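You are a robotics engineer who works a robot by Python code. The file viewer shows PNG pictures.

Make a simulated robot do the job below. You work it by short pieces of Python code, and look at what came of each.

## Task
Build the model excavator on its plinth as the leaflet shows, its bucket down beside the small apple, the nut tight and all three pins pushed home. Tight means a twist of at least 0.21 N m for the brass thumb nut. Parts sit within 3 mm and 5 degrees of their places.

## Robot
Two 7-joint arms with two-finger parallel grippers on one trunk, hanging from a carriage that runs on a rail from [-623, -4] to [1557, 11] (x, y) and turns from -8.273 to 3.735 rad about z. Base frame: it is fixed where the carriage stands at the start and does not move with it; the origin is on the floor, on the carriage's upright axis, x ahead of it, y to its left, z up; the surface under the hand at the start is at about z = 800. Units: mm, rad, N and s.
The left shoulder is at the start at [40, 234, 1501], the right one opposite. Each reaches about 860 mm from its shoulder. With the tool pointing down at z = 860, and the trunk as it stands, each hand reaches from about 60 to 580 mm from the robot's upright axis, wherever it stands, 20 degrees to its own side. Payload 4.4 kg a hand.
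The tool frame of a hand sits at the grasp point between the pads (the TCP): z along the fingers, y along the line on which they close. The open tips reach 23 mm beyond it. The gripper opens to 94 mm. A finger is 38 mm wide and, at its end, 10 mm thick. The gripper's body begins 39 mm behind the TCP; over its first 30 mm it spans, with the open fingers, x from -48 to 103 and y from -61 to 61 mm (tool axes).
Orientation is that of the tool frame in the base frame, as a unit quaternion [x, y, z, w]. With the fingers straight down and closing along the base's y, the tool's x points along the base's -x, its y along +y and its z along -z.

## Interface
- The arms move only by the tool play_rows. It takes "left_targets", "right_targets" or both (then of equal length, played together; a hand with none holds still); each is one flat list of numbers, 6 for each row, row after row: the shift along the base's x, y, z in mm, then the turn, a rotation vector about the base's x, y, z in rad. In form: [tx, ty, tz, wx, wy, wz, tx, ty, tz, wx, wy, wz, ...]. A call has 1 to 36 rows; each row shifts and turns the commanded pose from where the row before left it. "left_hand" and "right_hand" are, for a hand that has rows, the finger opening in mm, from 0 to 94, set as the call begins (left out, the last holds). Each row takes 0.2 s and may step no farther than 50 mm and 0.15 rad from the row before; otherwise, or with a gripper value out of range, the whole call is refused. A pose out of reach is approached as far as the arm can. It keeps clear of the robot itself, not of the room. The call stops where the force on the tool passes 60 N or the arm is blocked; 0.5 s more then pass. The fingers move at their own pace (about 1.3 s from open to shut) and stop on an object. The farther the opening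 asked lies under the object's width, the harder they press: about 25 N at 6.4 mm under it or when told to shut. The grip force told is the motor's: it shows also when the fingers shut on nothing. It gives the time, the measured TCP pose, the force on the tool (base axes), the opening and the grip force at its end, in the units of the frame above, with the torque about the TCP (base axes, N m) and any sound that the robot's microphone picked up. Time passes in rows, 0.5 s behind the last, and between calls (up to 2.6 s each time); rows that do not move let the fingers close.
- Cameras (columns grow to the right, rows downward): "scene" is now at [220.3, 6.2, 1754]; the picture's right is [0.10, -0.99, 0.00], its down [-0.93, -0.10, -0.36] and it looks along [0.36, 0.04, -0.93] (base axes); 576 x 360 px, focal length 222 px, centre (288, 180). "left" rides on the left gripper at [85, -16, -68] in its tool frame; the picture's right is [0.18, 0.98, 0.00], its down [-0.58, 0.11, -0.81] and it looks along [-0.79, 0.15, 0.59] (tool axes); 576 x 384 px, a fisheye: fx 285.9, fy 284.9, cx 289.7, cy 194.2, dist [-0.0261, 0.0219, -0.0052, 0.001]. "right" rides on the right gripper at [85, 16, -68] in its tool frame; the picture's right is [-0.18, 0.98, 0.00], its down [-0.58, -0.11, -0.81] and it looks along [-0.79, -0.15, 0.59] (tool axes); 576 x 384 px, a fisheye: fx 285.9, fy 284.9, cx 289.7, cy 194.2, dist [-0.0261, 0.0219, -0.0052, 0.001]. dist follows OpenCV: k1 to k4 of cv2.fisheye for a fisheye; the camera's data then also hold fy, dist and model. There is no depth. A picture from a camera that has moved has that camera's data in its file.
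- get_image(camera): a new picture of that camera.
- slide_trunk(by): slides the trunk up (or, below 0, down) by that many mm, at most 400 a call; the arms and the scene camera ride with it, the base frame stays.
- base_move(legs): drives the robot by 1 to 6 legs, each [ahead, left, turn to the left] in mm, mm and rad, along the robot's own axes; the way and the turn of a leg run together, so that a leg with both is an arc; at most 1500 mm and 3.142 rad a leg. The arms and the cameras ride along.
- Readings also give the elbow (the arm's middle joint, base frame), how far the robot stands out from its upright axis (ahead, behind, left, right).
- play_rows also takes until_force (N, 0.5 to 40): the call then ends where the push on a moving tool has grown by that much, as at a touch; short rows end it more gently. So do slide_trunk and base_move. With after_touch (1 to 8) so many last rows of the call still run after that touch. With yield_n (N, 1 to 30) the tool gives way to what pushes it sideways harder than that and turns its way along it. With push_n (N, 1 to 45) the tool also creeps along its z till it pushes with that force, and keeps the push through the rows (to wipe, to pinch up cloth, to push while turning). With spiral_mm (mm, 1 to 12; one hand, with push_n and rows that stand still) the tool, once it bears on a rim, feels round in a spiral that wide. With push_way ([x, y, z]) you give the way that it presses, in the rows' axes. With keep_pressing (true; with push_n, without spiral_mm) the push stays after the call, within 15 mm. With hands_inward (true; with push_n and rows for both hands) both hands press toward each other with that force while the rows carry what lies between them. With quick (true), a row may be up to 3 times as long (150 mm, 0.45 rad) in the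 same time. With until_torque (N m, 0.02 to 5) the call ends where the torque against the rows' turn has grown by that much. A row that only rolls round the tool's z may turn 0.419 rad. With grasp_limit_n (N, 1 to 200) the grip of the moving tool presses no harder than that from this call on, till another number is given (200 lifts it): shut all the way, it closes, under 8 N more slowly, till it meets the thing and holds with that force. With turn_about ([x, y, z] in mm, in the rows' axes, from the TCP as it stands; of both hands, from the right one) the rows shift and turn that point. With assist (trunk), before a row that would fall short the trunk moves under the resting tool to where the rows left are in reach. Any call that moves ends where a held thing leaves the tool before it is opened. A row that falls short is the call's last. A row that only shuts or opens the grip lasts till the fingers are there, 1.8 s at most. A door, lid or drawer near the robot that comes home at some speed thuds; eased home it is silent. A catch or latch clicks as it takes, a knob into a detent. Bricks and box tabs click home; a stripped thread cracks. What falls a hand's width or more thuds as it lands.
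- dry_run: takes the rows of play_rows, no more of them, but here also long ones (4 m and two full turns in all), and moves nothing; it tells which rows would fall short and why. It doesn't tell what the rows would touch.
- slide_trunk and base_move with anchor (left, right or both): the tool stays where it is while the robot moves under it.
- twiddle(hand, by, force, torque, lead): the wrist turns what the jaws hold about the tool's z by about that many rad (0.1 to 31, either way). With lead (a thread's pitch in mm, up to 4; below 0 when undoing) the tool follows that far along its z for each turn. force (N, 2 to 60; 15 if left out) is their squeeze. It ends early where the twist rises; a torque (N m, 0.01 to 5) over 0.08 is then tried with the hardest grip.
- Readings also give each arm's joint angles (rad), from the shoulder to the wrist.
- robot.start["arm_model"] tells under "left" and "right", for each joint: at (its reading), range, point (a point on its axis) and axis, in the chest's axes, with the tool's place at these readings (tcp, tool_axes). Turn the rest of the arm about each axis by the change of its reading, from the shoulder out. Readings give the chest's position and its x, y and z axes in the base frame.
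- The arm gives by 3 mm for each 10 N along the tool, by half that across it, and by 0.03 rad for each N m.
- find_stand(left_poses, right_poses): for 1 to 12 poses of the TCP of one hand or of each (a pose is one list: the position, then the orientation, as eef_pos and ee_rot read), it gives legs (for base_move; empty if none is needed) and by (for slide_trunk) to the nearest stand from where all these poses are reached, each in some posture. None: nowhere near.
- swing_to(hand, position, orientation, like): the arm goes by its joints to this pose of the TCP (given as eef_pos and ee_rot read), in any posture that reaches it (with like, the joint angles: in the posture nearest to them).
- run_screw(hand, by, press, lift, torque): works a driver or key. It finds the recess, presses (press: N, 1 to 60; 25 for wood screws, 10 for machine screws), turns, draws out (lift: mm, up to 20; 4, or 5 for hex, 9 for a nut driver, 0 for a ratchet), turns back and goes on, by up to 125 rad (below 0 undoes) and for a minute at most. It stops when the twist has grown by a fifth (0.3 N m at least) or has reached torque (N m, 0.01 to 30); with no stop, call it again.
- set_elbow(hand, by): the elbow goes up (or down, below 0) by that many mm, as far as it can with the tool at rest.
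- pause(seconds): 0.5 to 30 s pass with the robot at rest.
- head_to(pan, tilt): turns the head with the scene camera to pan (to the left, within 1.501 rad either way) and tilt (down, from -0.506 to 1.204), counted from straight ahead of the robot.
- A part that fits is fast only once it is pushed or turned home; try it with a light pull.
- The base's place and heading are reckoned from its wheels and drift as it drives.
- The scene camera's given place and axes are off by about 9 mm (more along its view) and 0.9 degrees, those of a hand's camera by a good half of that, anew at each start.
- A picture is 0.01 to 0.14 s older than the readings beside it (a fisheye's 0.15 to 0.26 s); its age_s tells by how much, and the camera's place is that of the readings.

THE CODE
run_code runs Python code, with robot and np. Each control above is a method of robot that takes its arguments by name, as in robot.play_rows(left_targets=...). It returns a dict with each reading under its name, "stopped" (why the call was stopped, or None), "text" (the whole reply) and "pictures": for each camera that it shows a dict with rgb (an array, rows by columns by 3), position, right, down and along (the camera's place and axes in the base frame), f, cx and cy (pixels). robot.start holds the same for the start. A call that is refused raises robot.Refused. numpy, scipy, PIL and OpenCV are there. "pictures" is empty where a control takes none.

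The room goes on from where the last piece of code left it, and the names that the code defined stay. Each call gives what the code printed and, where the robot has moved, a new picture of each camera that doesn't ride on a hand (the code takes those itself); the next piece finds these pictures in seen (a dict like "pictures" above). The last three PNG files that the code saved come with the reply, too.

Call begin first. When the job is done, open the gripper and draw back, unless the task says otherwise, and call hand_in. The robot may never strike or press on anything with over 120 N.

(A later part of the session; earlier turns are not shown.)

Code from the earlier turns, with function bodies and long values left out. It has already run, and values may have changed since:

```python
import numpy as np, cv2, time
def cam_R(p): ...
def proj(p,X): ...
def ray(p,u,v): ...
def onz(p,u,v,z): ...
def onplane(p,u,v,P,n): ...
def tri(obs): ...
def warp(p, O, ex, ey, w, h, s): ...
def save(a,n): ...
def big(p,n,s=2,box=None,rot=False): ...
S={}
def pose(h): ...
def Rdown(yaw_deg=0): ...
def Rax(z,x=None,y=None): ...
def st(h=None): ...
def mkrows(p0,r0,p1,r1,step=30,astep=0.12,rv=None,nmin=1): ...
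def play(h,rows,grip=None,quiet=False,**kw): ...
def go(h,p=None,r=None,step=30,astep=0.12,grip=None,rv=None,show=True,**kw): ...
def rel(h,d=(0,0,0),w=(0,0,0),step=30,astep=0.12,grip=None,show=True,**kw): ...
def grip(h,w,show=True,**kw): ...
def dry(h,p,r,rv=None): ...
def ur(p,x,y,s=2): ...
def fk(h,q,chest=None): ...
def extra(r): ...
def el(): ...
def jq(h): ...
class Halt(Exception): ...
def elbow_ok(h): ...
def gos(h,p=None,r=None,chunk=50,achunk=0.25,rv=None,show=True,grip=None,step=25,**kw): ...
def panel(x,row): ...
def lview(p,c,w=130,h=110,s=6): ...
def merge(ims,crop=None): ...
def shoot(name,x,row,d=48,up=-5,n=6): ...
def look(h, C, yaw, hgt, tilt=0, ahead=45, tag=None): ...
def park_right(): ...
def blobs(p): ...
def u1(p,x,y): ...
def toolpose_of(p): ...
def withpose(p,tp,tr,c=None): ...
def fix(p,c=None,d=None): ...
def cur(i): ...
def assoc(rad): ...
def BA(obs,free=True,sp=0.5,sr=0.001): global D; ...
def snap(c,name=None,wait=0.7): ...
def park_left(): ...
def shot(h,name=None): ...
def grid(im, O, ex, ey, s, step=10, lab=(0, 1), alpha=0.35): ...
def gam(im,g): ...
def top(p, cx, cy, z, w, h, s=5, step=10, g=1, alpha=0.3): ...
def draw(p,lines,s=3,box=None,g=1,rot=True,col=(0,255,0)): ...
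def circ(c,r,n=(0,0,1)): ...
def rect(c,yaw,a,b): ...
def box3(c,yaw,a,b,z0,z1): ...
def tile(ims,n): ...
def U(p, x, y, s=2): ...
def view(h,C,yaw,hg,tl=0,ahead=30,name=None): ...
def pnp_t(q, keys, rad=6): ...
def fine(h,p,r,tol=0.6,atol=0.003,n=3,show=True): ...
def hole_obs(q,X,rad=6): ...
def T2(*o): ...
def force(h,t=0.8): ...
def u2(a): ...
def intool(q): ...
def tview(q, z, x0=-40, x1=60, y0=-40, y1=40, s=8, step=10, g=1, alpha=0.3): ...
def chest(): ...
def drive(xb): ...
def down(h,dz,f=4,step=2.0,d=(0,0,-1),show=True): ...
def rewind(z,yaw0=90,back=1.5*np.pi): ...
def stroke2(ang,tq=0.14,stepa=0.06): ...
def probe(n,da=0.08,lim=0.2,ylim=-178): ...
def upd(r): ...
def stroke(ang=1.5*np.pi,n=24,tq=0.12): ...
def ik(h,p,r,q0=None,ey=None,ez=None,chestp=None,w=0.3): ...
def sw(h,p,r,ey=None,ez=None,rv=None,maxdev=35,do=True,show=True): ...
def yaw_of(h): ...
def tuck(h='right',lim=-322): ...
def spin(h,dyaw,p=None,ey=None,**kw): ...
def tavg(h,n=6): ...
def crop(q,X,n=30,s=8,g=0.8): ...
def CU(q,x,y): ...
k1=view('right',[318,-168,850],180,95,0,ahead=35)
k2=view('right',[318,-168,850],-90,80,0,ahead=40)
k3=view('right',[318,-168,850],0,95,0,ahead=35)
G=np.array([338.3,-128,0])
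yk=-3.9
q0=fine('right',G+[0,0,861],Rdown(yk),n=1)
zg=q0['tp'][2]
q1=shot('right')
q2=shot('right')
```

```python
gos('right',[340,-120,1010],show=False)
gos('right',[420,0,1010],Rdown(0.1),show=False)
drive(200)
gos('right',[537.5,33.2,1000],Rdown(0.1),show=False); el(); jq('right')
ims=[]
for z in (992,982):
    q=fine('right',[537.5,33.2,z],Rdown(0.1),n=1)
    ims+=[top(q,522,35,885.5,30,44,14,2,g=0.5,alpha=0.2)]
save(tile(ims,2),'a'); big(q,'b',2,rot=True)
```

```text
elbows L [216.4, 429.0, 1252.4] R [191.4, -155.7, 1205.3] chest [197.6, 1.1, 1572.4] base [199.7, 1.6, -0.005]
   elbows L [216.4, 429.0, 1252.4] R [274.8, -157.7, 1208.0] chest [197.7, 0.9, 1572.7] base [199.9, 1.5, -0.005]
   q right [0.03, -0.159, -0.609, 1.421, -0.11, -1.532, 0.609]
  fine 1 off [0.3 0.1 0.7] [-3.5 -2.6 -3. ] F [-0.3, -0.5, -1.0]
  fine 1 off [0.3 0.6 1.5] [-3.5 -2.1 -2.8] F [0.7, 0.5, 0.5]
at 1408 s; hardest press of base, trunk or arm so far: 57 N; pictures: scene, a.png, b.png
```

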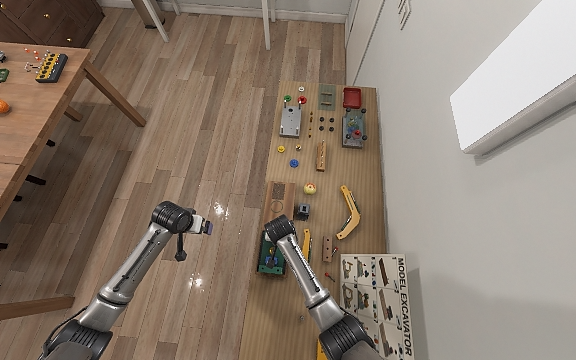

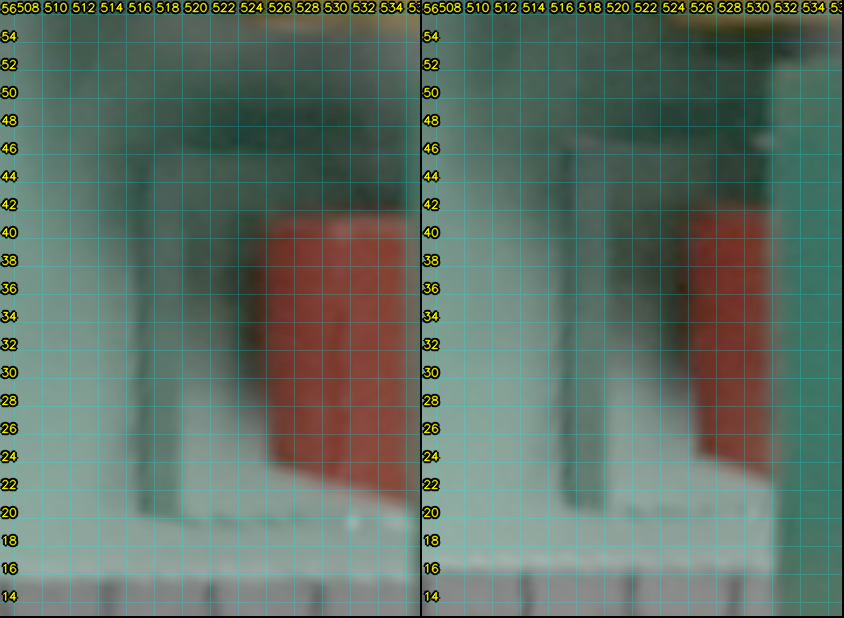

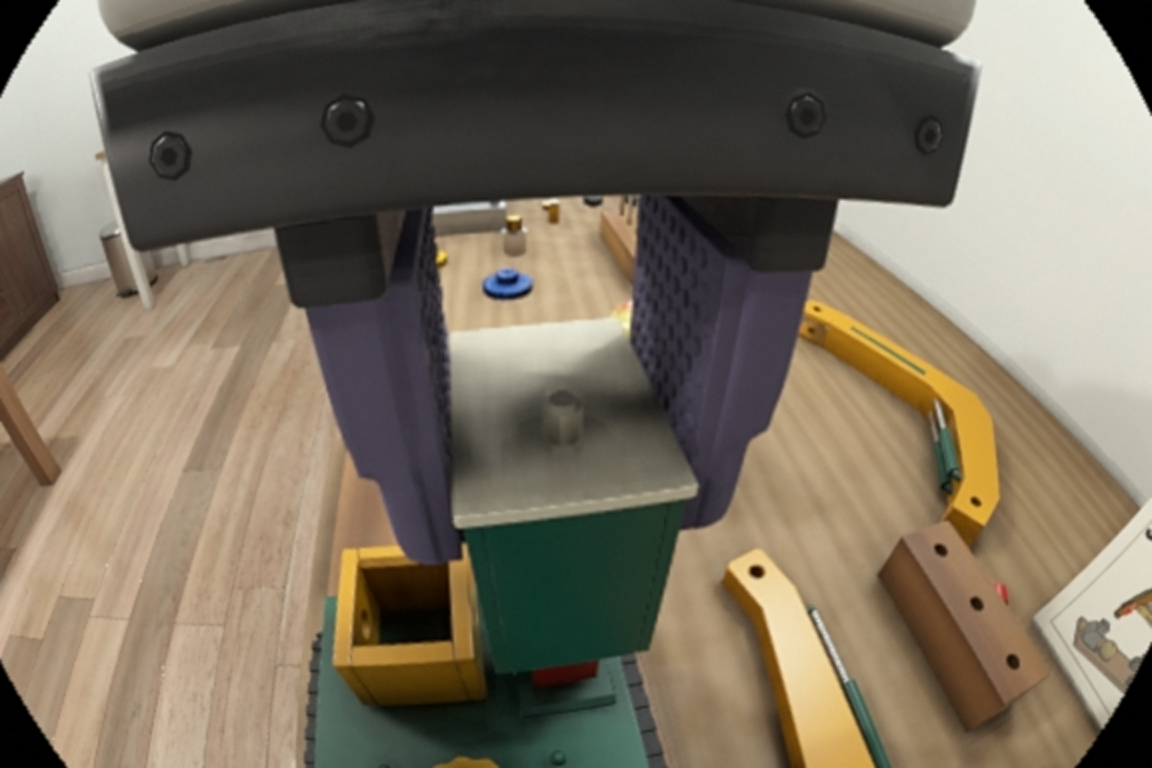

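```python
go('right',[537.7,33.3,978],Rdown(0.1),show=False)
s=down('right',27,f=3,step=2)
if not s:
    q=fine('right',[537.7,33.3,950],Rdown(0.1),n=2)
    s=down('right',11,f=4,step=0.7)
q=shot('right'); print(q['tp']); big(q,'b',2,rot=True)
```

```text
down free [538.8, 32.4, 951.0] F [-0.9 -0.3 -0.5] T [-0.02  0.03 -0.01] w 35.4  
  fine 2 off [ 0.1  1.4 -0.7] [ 6.1 -2.4 -3.3] F [-0.6, 1.3, -0.3]
  down STOP [537.6, 32.8, 946.6] F [-0.4  0.3  0.1] T [ 0.01 -0.01 -0.02] w 35.4  
[537.234  33.723 945.659]
at 1419 s; hardest press of base, trunk or arm so far: 57 N; pictures: scene, b.png
```

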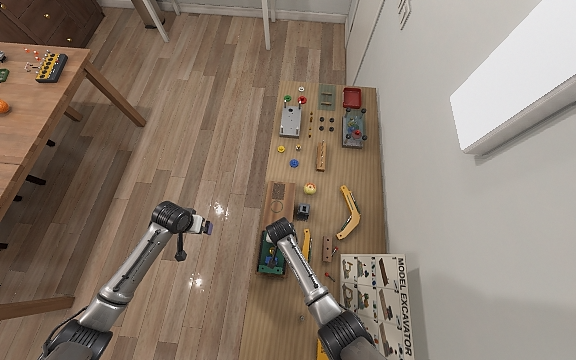

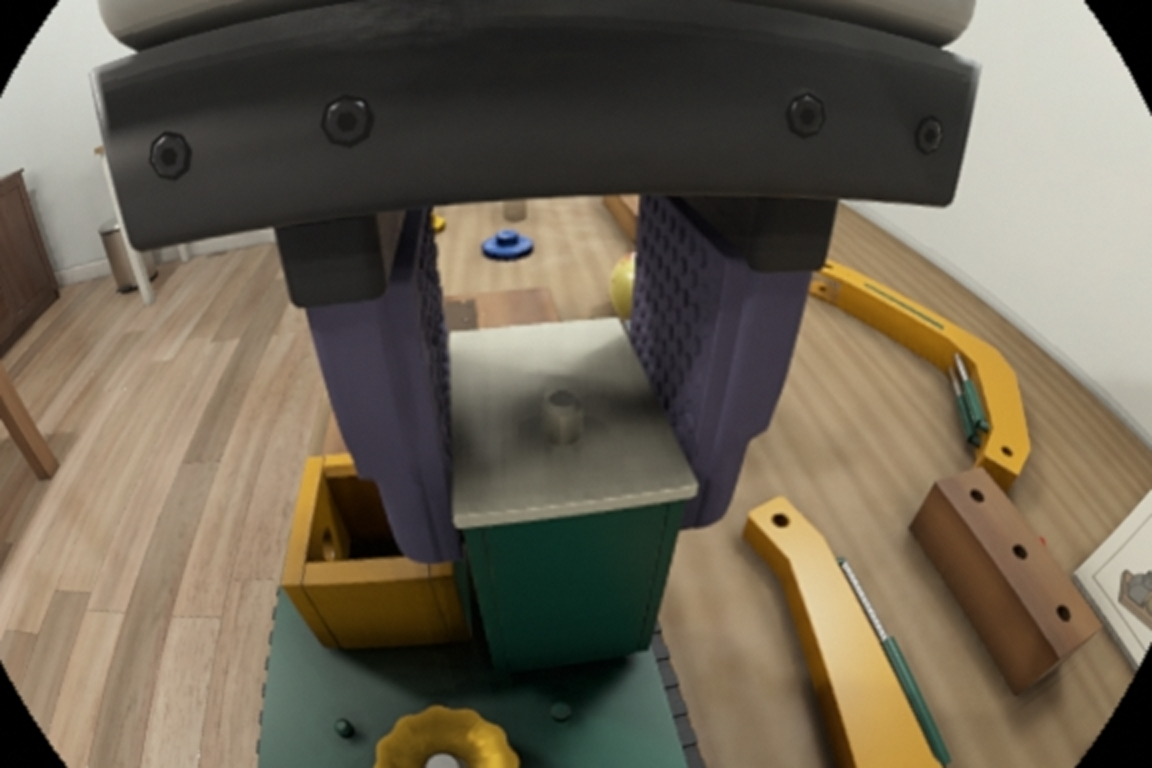

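```python
lib13=r'''
def where(h,press=2.5,depth=60):
    rel(h,[0,0,1.0],show=False); Fa,Ta,_=tavg(h,5)
    rel(h,[0,0,-1.0-press],step=1,show=False); Fb,Tb,_=tavg(h,5)
    dF=Fb-Fa; dT=(Tb-Ta)*1000
    x=(-dT[1]-depth*dF[0])/dF[2]; y=(dT[0]-depth*dF[1])/dF[2]
    print('  dF',dF.round(1),'dT',dT.round(0),'touch at',round(x,1),round(y,1),S[h+'_eef_pos'])
    rel(h,[0,0,press],show=False)
'''
open('/workdir/lib6.py','a').write(lib13); exec(lib13)
save(tile([top(q,510,50,z,40,90,8,5,g=0.5,alpha=0.2) for z in (885.5,881.5)],2),'a')
where('right',2.0,60)
```

```text
dF [-0.2 -0.4  0.5] dT [-22. -20.   2.] touch at 69.2 9.2 [536.4, 34.1, 942.8]
at 1427 s; hardest press of base, trunk or arm so far: 57 N; pictures: scene, a.png
```

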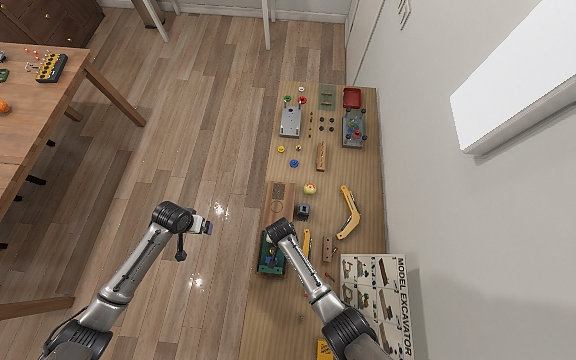

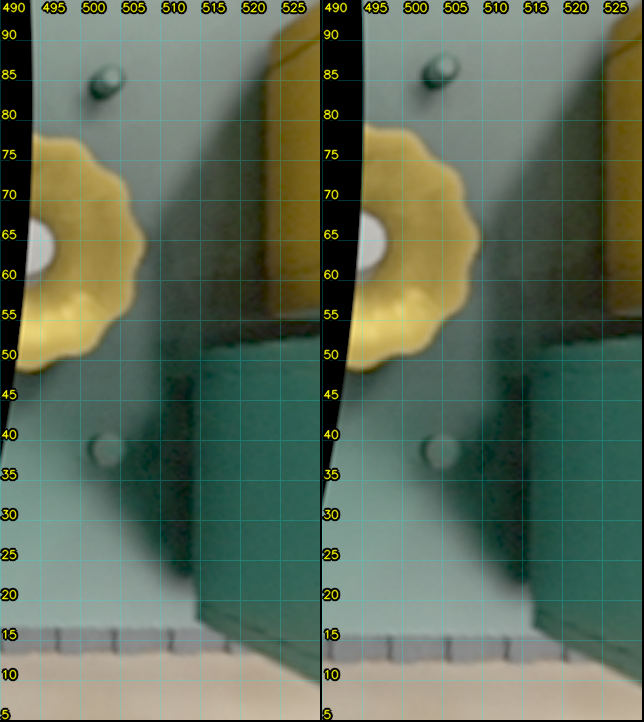

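```python
s=down('right',6,f=4,step=0.5)
q=shot('right'); print(q['tp'])
save(tile([top(q,510,50,z,40,90,8,5,g=0.5,alpha=0.2) for z in (881.5,)],2),'a')
```

```text
!! heard: snap
  down STOP [538.4, 33.1, 942.1] F [ 2.7 -1.6  0.5] T [-0.09 -0.05 -0.02] w 35.4 ['heard: snap'] 
[538.657  32.97  942.611]
at 1431 s; hardest press of base, trunk or arm so far: 57 N; pictures: scene, a.png
```

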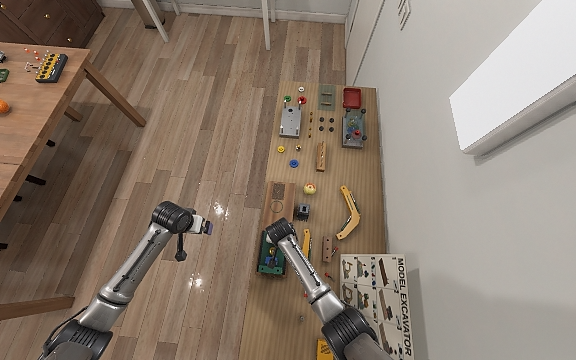

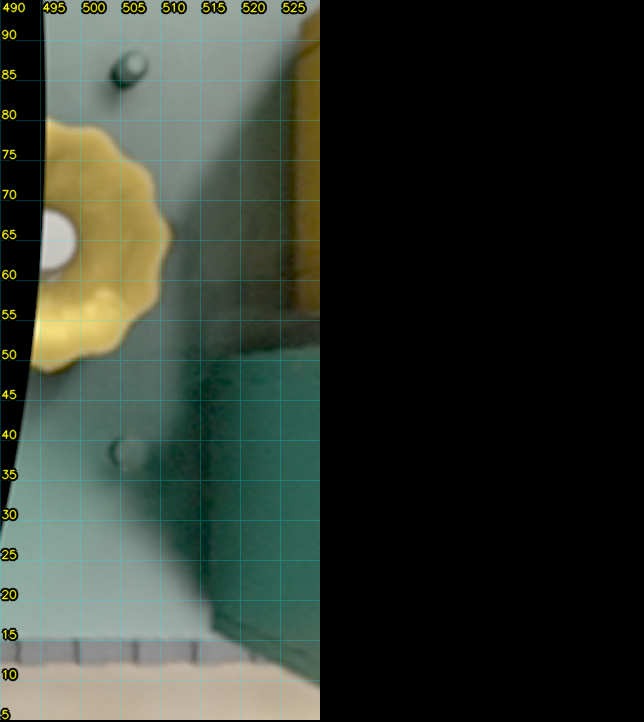

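```python
rel('right',[0.5,-0.3,0],show=False)
rel('right',[0,0,1.2],show=False); print('pull',force('right'),S['right_eef_pos'])
rel('right',[0,0,-1.2],show=False); down('right',2,f=6,step=0.5)
grip('right',50,grasp_limit_n=200)
rel('right',[0,0,60],step=12,show=False)
grip('right',94,show=False)
gos('right',[450,-60,1010],show=False)
drive(-60)
h1=view('right',[150,-178,830],0,95,0,ahead=50); el()
gos('right',[130,-140,975],show=False)
spin('right',-90,[150,-120,975],ey=-220)
h2=view('right',[150,-178,830],-90,85,0,ahead=40)
save(tile([top(q,150,-178,830,110,90,7,5,g=1) for q in (h1,h2)],2),'a'); big(h2,'b',2,rot=True)
```

```text
pull (array([ 0.3,  0.3, -3.5]), array([-0.07, -0.07, -0.01])) [538.4, 33.0, 942.1]
  down free [538.5, 33.1, 942.0] F [-0.5 -1.1  2.6] T [-0.12  0.    0.  ] w 35.4  
R p [537.9  33.6 940.8] x [-1.     0.002  0.   ] z [ 0.  0. -1.] F [-0.3, 0.1, 1.1] T [-0.02, -0.04, 0.06] w 50.2 g 0.1
   elbows L [-42.9, 428.4, 1251.8] R [-73.6, -252.6, 1201.2] chest [-63.2, -0.5, 1570.6] base [-63.5, -2.1, -0.004]
   elbows L [-43.5, 427.6, 1249.6] R [-145.2, -335.3, 1230.6] chest [-63.7, -0.5, 1570.6] base [-60.8, -2.1, -0.005]
  sw q [-0.42 -0.01 -0.32  1.82 -0.13 -1.42  1.87] elbow [-151. -219. 1216.] err 0.0 0.0 dev 0.0 sink 0.0 min ey -255.0
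R p [ 148.6 -120.4  975.4] x [0.001 1.    0.007] z [-0.004  0.007 -1.   ] F [0.4, -0.6, -0.4] T [-0.02, 0.0, 0.01] w 93.6 g 0.0
   elbows L [-42.8, 428.9, 1251.1] R [-150.2, -214.9, 1220.2] chest [-63.7, -0.6, 1570.7] base [-60.8, -2.1, -0.005]
at 1455 s; hardest press of base, trunk or arm so far: 57 N; pictures: scene, a.png, b.png
```

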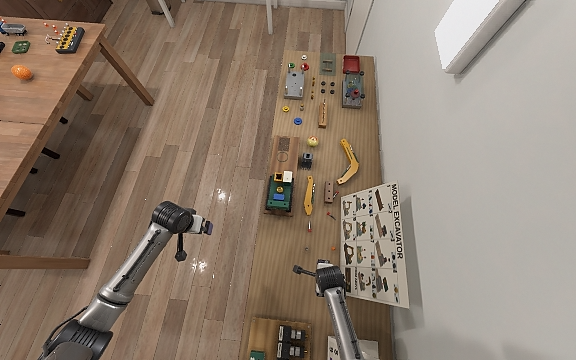

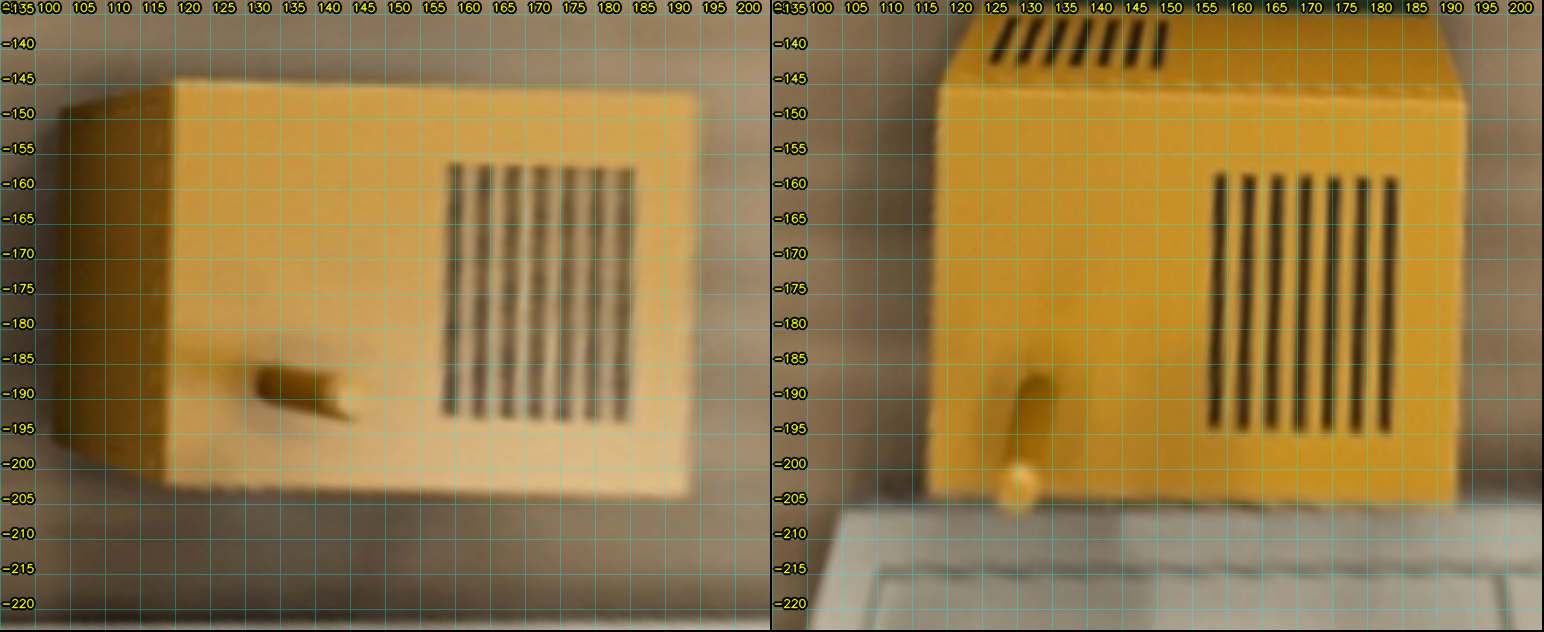

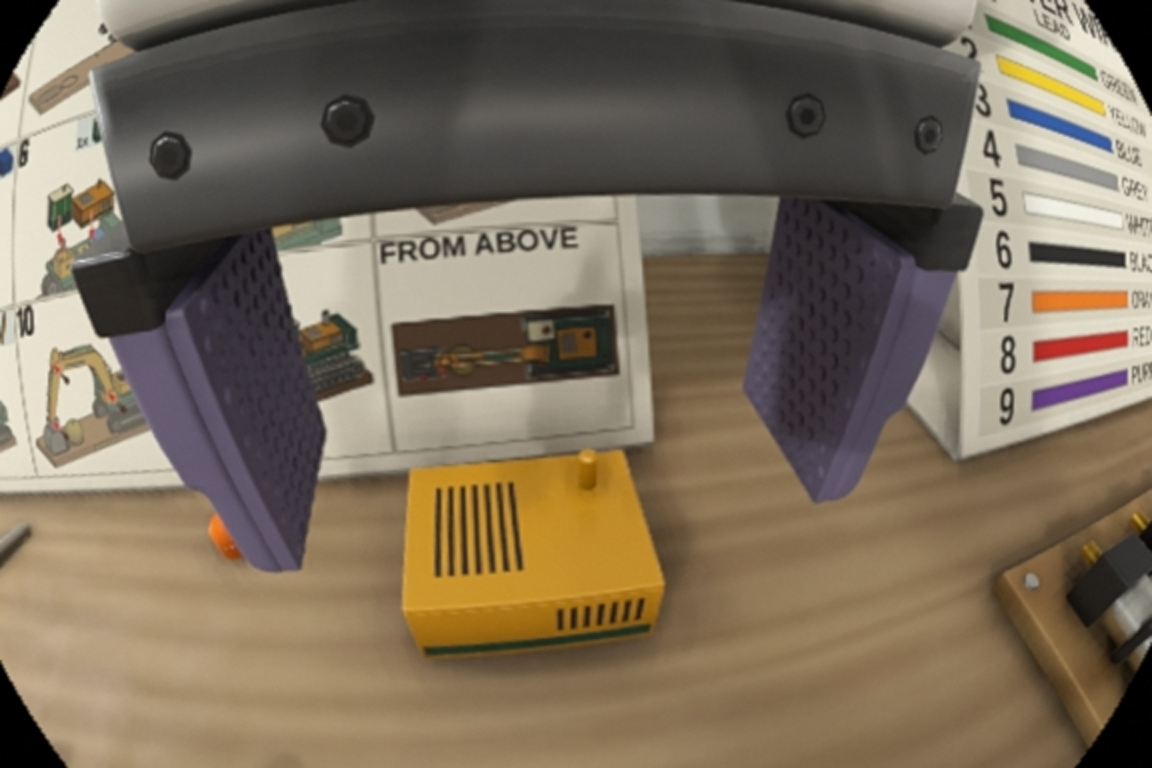

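```python
gos('right',[150,-140,965],show=False)
spin('right',178.6+90,[156,-160,965],ey=-220)
G=np.array([156.2,-174.4,0]); yh=178.6
gos('right',G+[0,0,885],Rdown(yh),grip=74,show=False)
q=fine('right',G+[0,0,875],Rdown(yh),n=1); im0=top(q,156,-175,831,90,70,7,5)
down('right',36,f=3,step=4)
q0=fine('right',G+[0,0,838.5],Rdown(yh),n=1); zg=q0['tp'][2]
grip('right',0,grasp_limit_n=20)
q1=shot('right')
rel('right',[0,0,25],step=5); el()
q2=shot('right')
save(tile([im0,tview(q2,zg-831,-45,45,-35,35,7,5),tview(q2,zg-800,20,50,-35,35,7,5,0.7)],3),'a'); print(zg)
```

```text
sw q [-0.43 -0.02 -0.2   1.8  -0.1  -1.39 -2.94] elbow [-152. -221. 1218.] err 0.0 0.0 dev 0.0 sink 0.0 min ey -227.0
R p [ 155.1 -159.   964.3] x [ 1.    -0.018 -0.002] z [-0.002  0.    -1.   ] F [1.3, 0.0, -0.3] T [0.04, -0.01, -0.02] w 93.6 g 0.1
   elbows L [-42.7, 425.6, 1249.8] R [-145.7, -243.9, 1219.3] chest [-63.6, -0.5, 1570.6] base [-60.8, -2.1, -0.005]
  fine 1 off [-0.1  1.1  0.2] [-0.1  1.  -1.3] F [0.5, 0.1, -0.7]
  down free [154.8, -172.6, 840.7] F [0.3 0.1 0.6] T [0.01 0.   0.  ] w 73.4  
  fine 1 off [ 0.3 -1.   0.4] [-0.2 -3.3  5.4] F [0.3, 0.3, -0.1]
R p [ 157.2 -175.5  839.7] x [ 1.    -0.018  0.002] z [ 0.002 -0.    -1.   ] F [-0.8, -0.8, 0.5] T [-0.01, 0.02, -0.04] w 57.8 g 19.0
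R p [ 157.1 -174.8  861.9] x [ 1.    -0.02   0.002] z [ 0.002 -0.    -1.   ] F [-0.3, 0.8, 0.2] T [0.0, 0.0, 0.0] w 57.3 g 18.0
   elbows L [-42.7, 425.6, 1249.8] R [-88.7, -298.1, 1206.6] chest [-63.7, -0.5, 1570.5] base [-60.8, -2.1, -0.005]
838.9296421001503
at 1474 s; hardest press of base, trunk or arm so far: 57 N; pictures: scene, a.png
```

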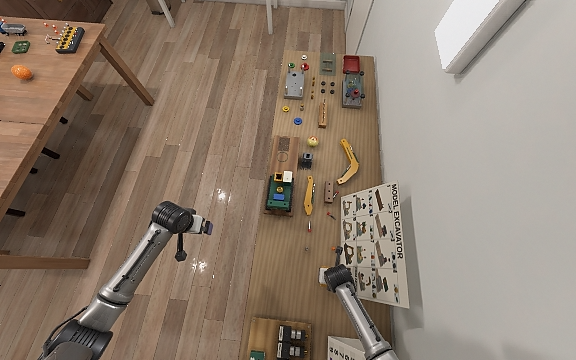

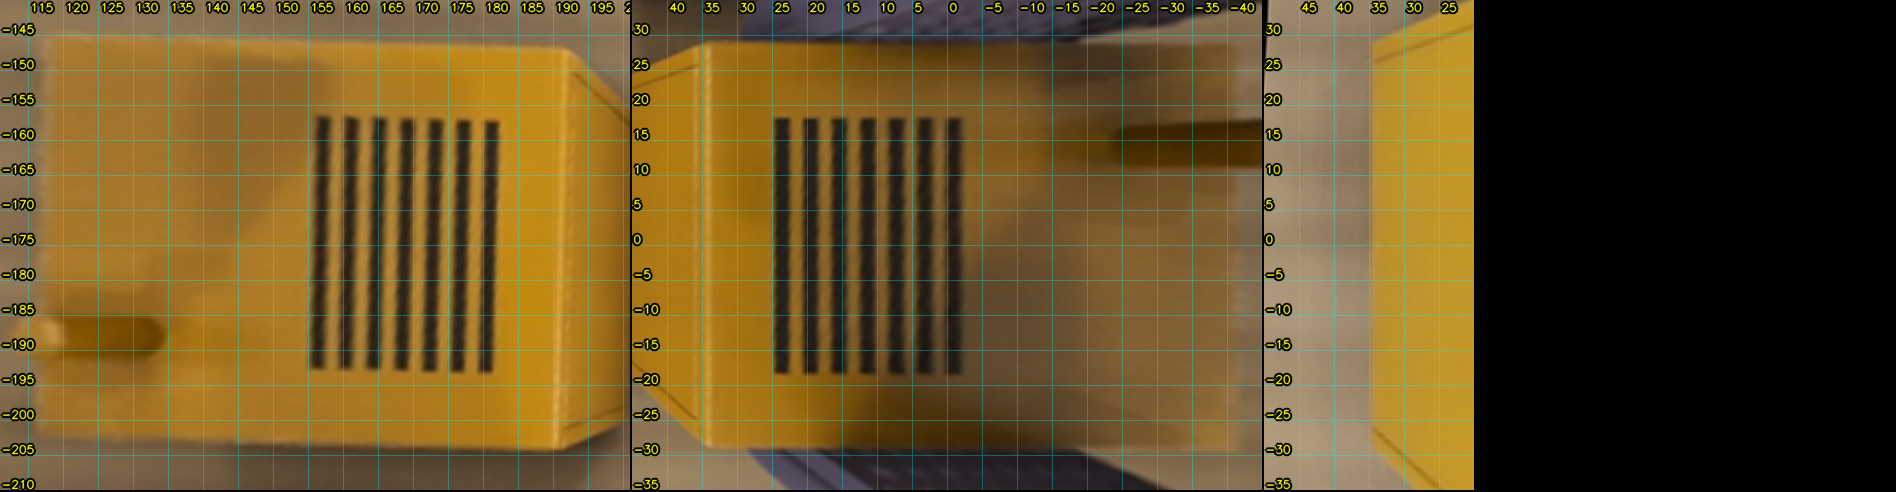

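```python
gos('right',[160,-130,1010],show=False)
sw('right',[260,40,1010],Rdown(180.1),ey=-200)
drive(170)
gos('right',[462,62.5,1000],Rdown(180.1),show=False); el(); jq('right')
ims=[]
for x,z in ((458,975),(464,962)):
    go('right',[x,62.5,z],Rdown(180.1),step=10,show=False,until_force=3)
    q=fine('right',[x,62.5,z],Rdown(180.1),n=1)
    ims+=[top(q,503,86,885.5,24,24,14,2,g=0.5,alpha=0.2),top(q,490,62,895.5,24,24,14,2,g=0.7,alpha=0.2)]
save(tile(ims,4),'a'); big(q,'b',2,rot=True)
```

```text
sw q [ 0.12 -0.04 -0.84  1.47  0.06 -1.57 -2.31] elbow [  39. -199. 1202.] err 0.0 0.0 dev 11.0 sink 9.0 min ey -297.0
R p [ 259.8   40.1 1009.5] x [ 1.    -0.004  0.004] z [ 0.004 -0.002 -1.   ] F [-0.7, 0.3, -0.4] T [-0.03, 0.04, 0.0] w 57.3 g 18.9
   elbows L [-42.6, 425.5, 1253.0] R [42.8, -203.1, 1204.2] chest [-63.7, -0.5, 1570.8] base [-60.8, -2.1, -0.005]
   elbows L [194.0, 432.5, 1249.3] R [278.0, -201.5, 1205.1] chest [173.3, 0.8, 1572.7] base [172.4, -2.0, -0.005]
   elbows L [194.0, 432.5, 1249.3] R [258.8, -192.9, 1201.0] chest [173.9, 1.5, 1572.1] base [172.9, -2.0, -0.005]
   q right [0.08, -0.045, -0.916, 1.457, 0.033, -1.541, -2.232]
  fine 1 off [-1.1 -1.   0.5] [1.9 2.6 5.3] F [-0.5, 0.3, -1.1]
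  fine 1 off [ 1.5  1.5 -0.7] [ 2.7 -4.9  5.1] F [0.7, -0.6, -0.6]
at 1489 s; hardest press of base, trunk or arm so far: 57 N; pictures: scene, a.png, b.png
```

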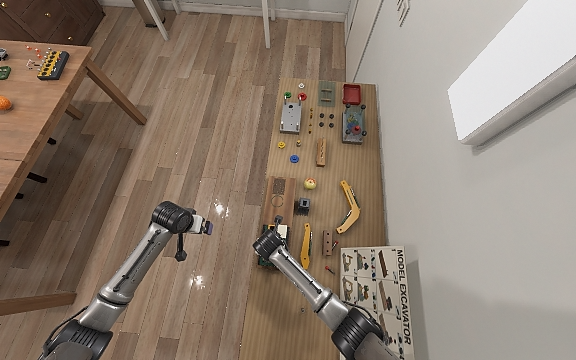

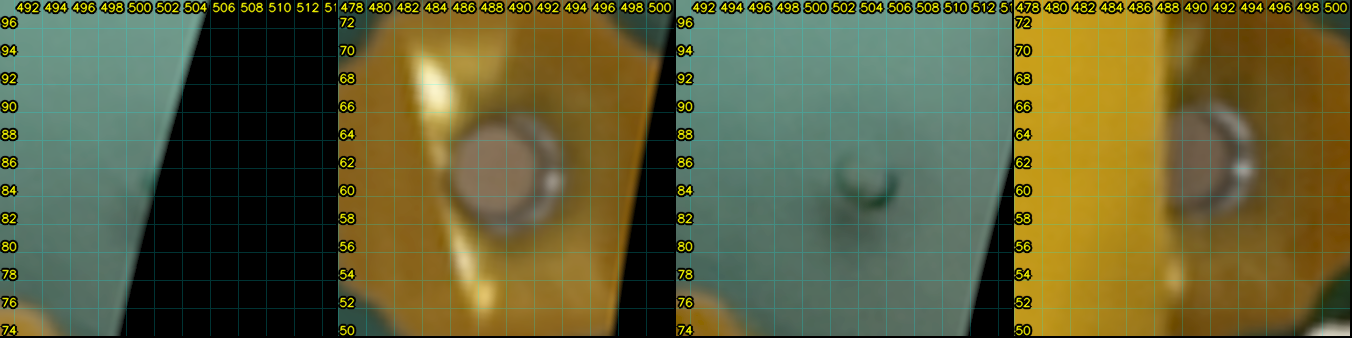

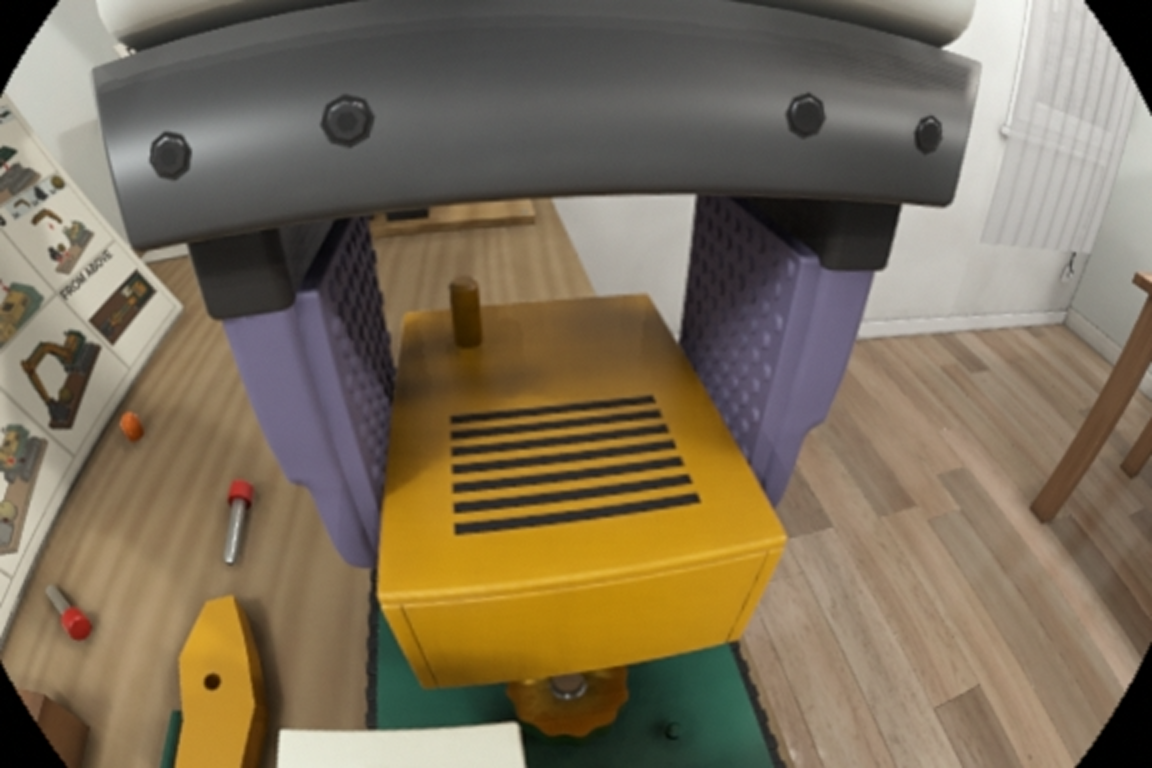

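```python
rel('right',[9.6,-1.3,0],[0,0,-0.004],step=5,show=False)
s=down('right',30,f=3,step=1.5)
if not s:
    q=fine('right',[474.8,62.5,929],Rdown(180.1),n=2)
    s=down('right',11,f=5,step=0.7)
q=shot('right'); print(q['tp']); big(q,'b',2,rot=True)
```

```text
down free [474.9, 61.2, 931.4] F [ 0.2 -0.6 -0.5] T [ 0.    0.01 -0.04] w 57.3  
  fine 2 off [-0.   0.2  0.9] [4.  1.4 1.9] F [-0.2, -0.1, -0.8]
  down STOP [475.6, 62.7, 924.9] F [0.9 0.1 0.9] T [-0.02  0.02 -0.02] w 57.3  
[475.523  63.112 925.072]
at 1502 s; hardest press of base, trunk or arm so far: 57 N; pictures: scene, b.png
```

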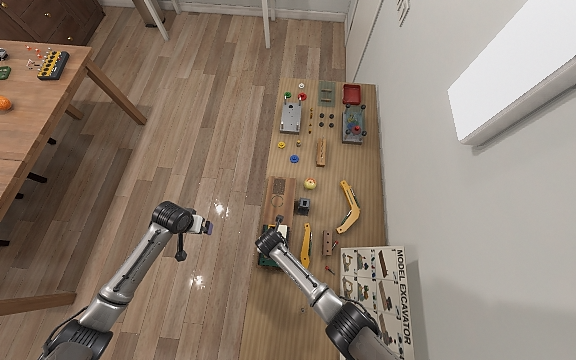

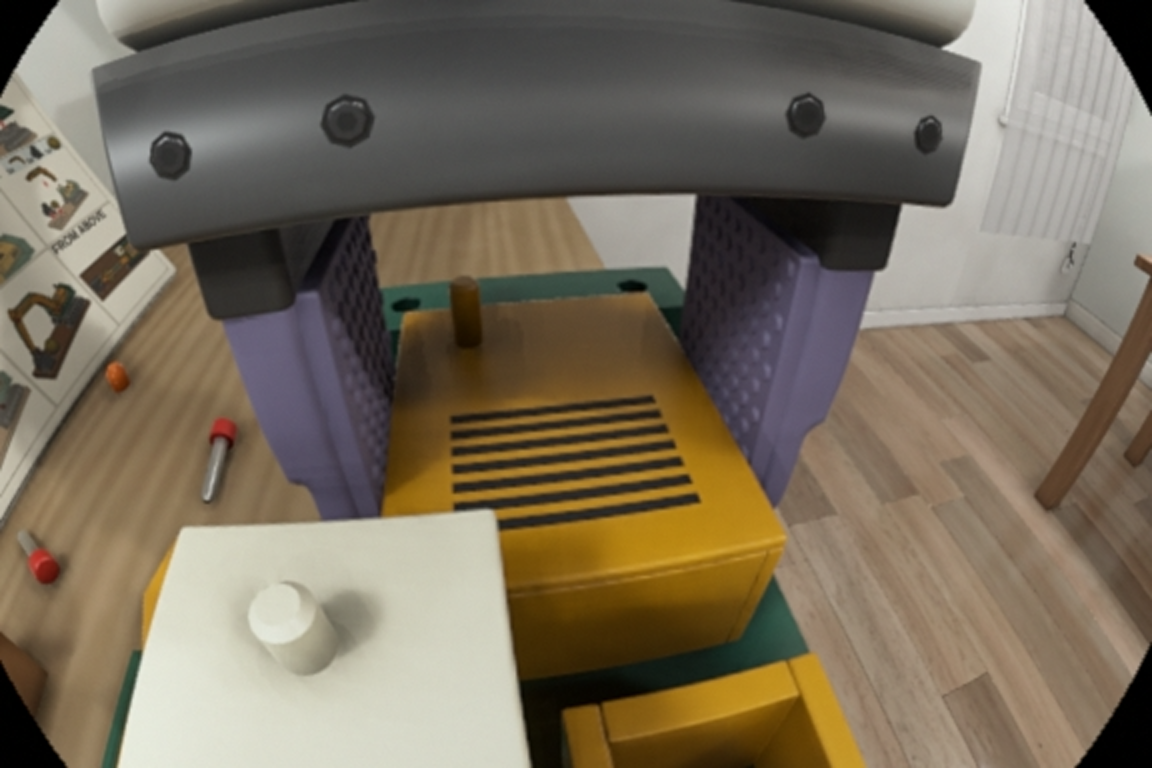

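```python
rel('right',[0,0,1.2],show=False); rel('right',[-1.2,-0.5,0],show=False)
s=down('right',8,f=5,step=0.6)
if S['right_eef_pos'][2]>923:
    r=upd(robot.play_rows(right_targets=[0]*6*2,push_n=6,spiral_mm=3)); print(r['stopped'],extra(r)); st('right')
q=shot('right'); print(q['tp']); big(q,'b',2,rot=True)
```

```text
!! heard: snap
  down STOP [474.0, 61.4, 919.5] F [ 0.1 -0.7 -0.2] T [-0.07 -0.04  0.  ] w 57.3 ['heard: snap'] 
[473.521  62.362 919.951]
at 1508 s; hardest press of base, trunk or arm so far: 57 N; pictures: scene, b.png
```

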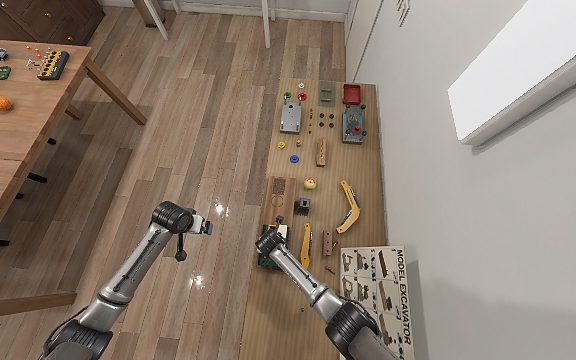

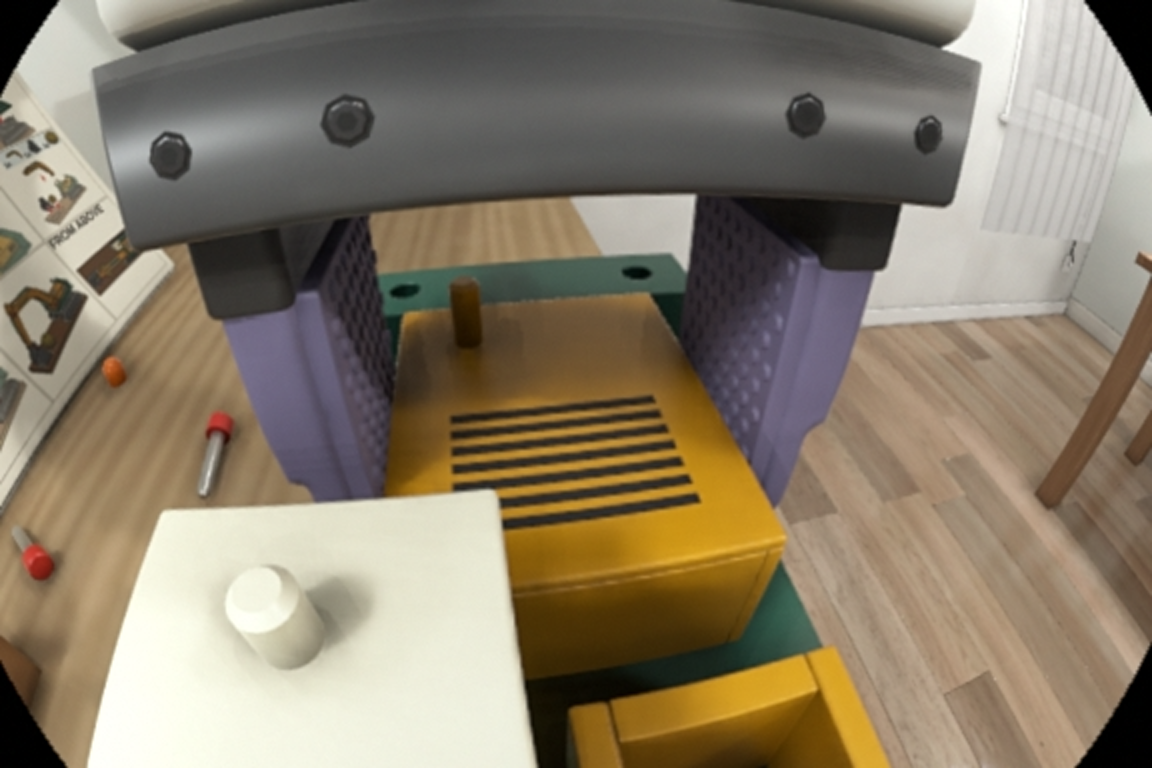

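```python
rel('right',[0,0,1.0],show=False); print('pull',force('right')); rel('right',[0,0,-1.0],show=False)
grip('right',72,grasp_limit_n=200)
rel('right',[0,0,80],step=12,show=False)
grip('right',94,show=False)
w1=view('right',[490,45,930],180,75,0,ahead=30)
spin('right',-90,[490,10,1010],ey=-200); w2=shot('right')
spin('right',-90,[440,40,1010],ey=-200); w3=shot('right')
save(tile([top(q,448,48,926.5,22,22,14,2,g=1,alpha=0.2) for q in (w1,w2,w3)]+[top(q,528,33,944,22,22,14,2,g=1.6,alpha=0.2) for q in (w1,w2,w3)],3),'a')
gos('right',[350,-100,1000],Rdown(0),show=False)
drive(40)
b1=view('right',[262,-188,808],0,65,0,ahead=25); el()
gos('right',[240,-150,960],show=False)
spin('right',-90,[260,-140,960],ey=-220)
b2=view('right',[262,-188,808],-90,65,0,ahead=35)
save(tile([crop(q,[262,-188,808],30,8) for q in (b1,b2)],2),'b')
```

```text
pull (array([ 0.2,  0.1, -3.3]), array([-0.01, -0.05, -0.01]))
R p [474.1  61.5 919.5] x [1.    0.004 0.004] z [ 0.004  0.    -1.   ] F [0.4, 0.1, -0.2] T [0.03, 0.01, 0.0] w 72.5 g 0.0
  sw q [ 0.01 -0.04 -0.7   1.55 -0.02 -1.58 -0.87] elbow [ 240. -199. 1200.] err 0.0 0.0 dev 3.0 sink 0.0 min ey -199.0
R p [ 490.6   10.8 1009.1] x [-0.006 -1.    -0.007] z [-0.001  0.007 -1.   ] F [0.7, -0.7, 0.9] T [-0.02, -0.01, 0.01] w 93.9 g 0.1
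   elbows L [194.0, 432.5, 1249.3] R [245.1, -202.3, 1199.7] chest [173.0, 1.8, 1573.3] base [172.9, -2.0, -0.005]
  sw q [-0.04 -0.03 -0.83  1.59 -0.06 -1.58  0.82] elbow [ 217. -199. 1199.] err 0.0 0.0 dev 1.0 sink 0.0 min ey -201.0
R p [ 439.9   40.2 1010. ] x [-1.     0.006 -0.01 ] z [ 0.01   0.002 -1.   ] F [0.1, 0.0, 0.0] T [0.03, 0.02, 0.02] w 93.9 g 0.1
   elbows L [194.0, 432.5, 1249.3] R [214.2, -197.7, 1199.7] chest [173.0, 1.9, 1573.3] base [172.9, -2.0, -0.005]
   elbows L [62.6, 427.4, 1254.0] R [-58.4, -270.9, 1223.1] chest [41.2, 0.8, 1572.2] base [41.6, -1.3, -0.008]
   elbows L [61.3, 426.5, 1251.6] R [-13.3, -304.1, 1216.7] chest [40.6, -0.2, 1573.6] base [41.1, -1.3, -0.008]
  sw q [-0.41 -0.02 -0.26  1.76 -0.12 -1.37  1.81] elbow [ -42. -220. 1218.] err 0.0 0.0 dev 4.0 sink 0.0 min ey -296.0
R p [ 261.2 -139.2  960.5] x [0.    1.    0.001] z [-0.001  0.001 -1.   ] F [0.6, 0.3, 0.1] T [-0.04, -0.02, 0.01] w 93.9 g 0.1
   elbows L [61.3, 426.5, 1251.6] R [-46.2, -205.7, 1217.4] chest [40.5, -0.1, 1573.5] base [41.1, -1.3, -0.008]
at 1538 s; hardest press of base, trunk or arm so far: 57 N; pictures: scene, a.png, b.png
```

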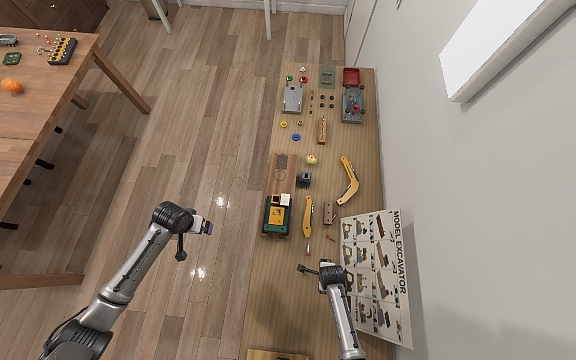

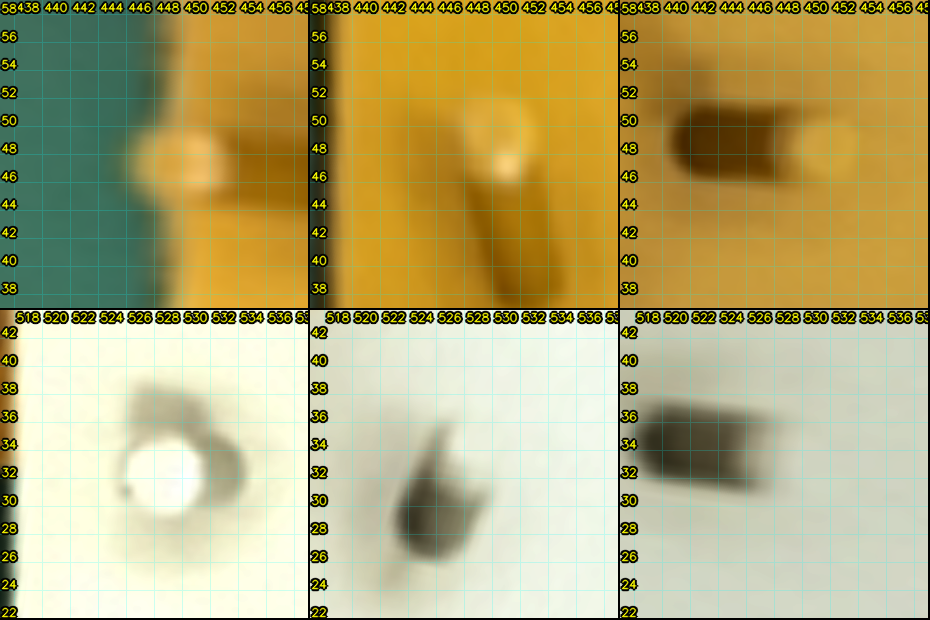

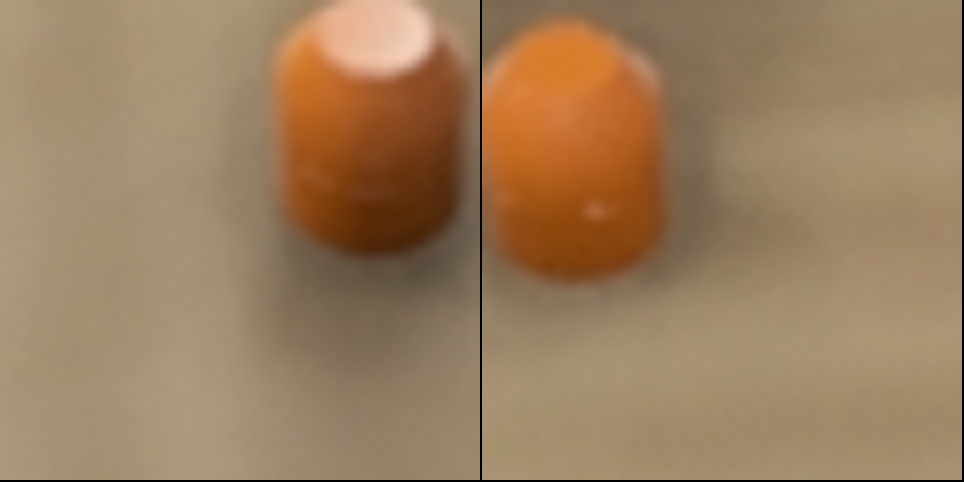

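```python
print('top',T2(CU(b1,378,36),CU(b2,565-482,57)))
X=tri([CU(b1,378,36),CU(b2,565-482,57)])[0]
save(tile([draw(q,[circ([X[0],X[1],800],6.5),circ([X[0],X[1],814],6.5),circ(X,3.7)],8) for q in (b1,b2)],2),'a')
```

```text
top [ 271.2  -199.5   816.3     0.14]
at 1538 s; hardest press of base, trunk or arm so far: 57 N; pictures: a.png
```

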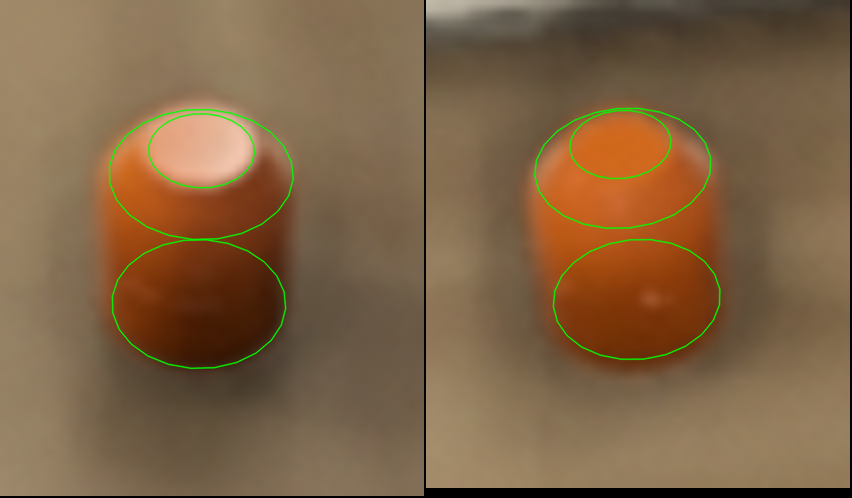

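```python
G=np.array([271.2,-199.3,0])
gos('right',G+[0,0,860],Rdown(-90),grip=30,show=False)
q=fine('right',G+[0,0,850],Rdown(-90),n=1)
down('right',24,f=3,step=3)
q0=fine('right',G+[0,0,825.5],Rdown(-90),n=1); zg=q0['tp'][2]
grip('right',0,grasp_limit_n=15)
q1=shot('right'); zg=(zg+q1['tp'][2])/2
rel('right',[0,0,25],step=5)
q2=shot('right'); print(zg)
i1=tile([tview(q,zg-816.4,-12,12,-12,12,14,2) for q in (q1,q2)]+[tview(q2,zg-800,-12,12,-12,12,14,2)],3)
gos('right',[275,-160,1000],show=False)
sw('right',[350,0,1020],Rdown(-90),ey=-200)
drive(200)
gos('right',[528.6,32.7,1000],Rdown(-90),show=False); el()
ims=[]
for z in (988,982):
    q=fine('right',[528.6,32.7,z],Rdown(-90),n=1)
    ims+=[top(q,528,33,944,24,24,14,2,g=1.8,alpha=0.2),top(q,528,36,936.8,24,24,14,2,g=1.8,alpha=0.2)]
save(i1,'a'); save(tile(ims,4),'b')
```

```text
fine 1 off [-1.3  0.5  1.5] [ 1.6 -7.4  2.7] F [-0.2, -0.6, -0.6]
  down free [270.4, -198.3, 826.4] F [-0.5 -0.3  0.9] T [ 0.01 -0.01 -0.01] w 29.8  
  fine 1 off [ 0.8 -0.2  1.3] [2.4 2.7 2.6] F [0.4, -0.4, 0.3]
R p [ 272.5 -199.3  826.4] x [-0.003  1.     0.001] z [-0.001  0.001 -1.   ] F [0.4, -0.1, 0.0] T [0.01, 0.06, 0.03] w 13.1 g 15.1
R p [ 271.4 -199.   851.7] x [-0.003  1.     0.001] z [-0.001  0.001 -1.   ] F [-0.5, -0.6, -0.3] T [-0.01, 0.0, 0.02] w 13.0 g 14.6
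826.8014813235292
  sw q [-0.03 -0.04 -0.66  1.61 -0.05 -1.61  2.22] elbow [  91. -199. 1199.] err 0.0 0.0 dev 13.0 sink 0.0 min ey -222.0
R p [ 349.7    0.2 1020.4] x [-0.001  1.    -0.001] z [-0.004 -0.001 -1.   ] F [0.9, 0.6, -0.2] T [0.02, -0.03, 0.01] w 13.0 g 14.2
   elbows L [60.8, 425.5, 1251.6] R [82.6, -181.9, 1200.8] chest [40.7, 0.8, 1573.2] base [40.7, 0.3, -0.007]
   elbows L [220.8, 431.2, 1250.1] R [243.3, -184.5, 1201.5] chest [199.6, 1.0, 1573.8] base [200.3, 1.4, -0.01]
   elbows L [225.1, 430.4, 1250.8] R [265.4, -159.6, 1207.1] chest [200.1, 1.1, 1573.7] base [200.6, 1.2, -0.013]
  fine 1 off [-0.8 -1.2  2.6] [ 2.4 -0.8 -5.6] F [0.4, 0.2, 0.2]
  fine 1 off [ 0.4  0.7 -0. ] [0.4 0.5 4. ] F [0.8, 0.5, -0.4]
at 1563 s; hardest press of base, trunk or arm so far: 57 N; pictures: scene, a.png, b.png
```

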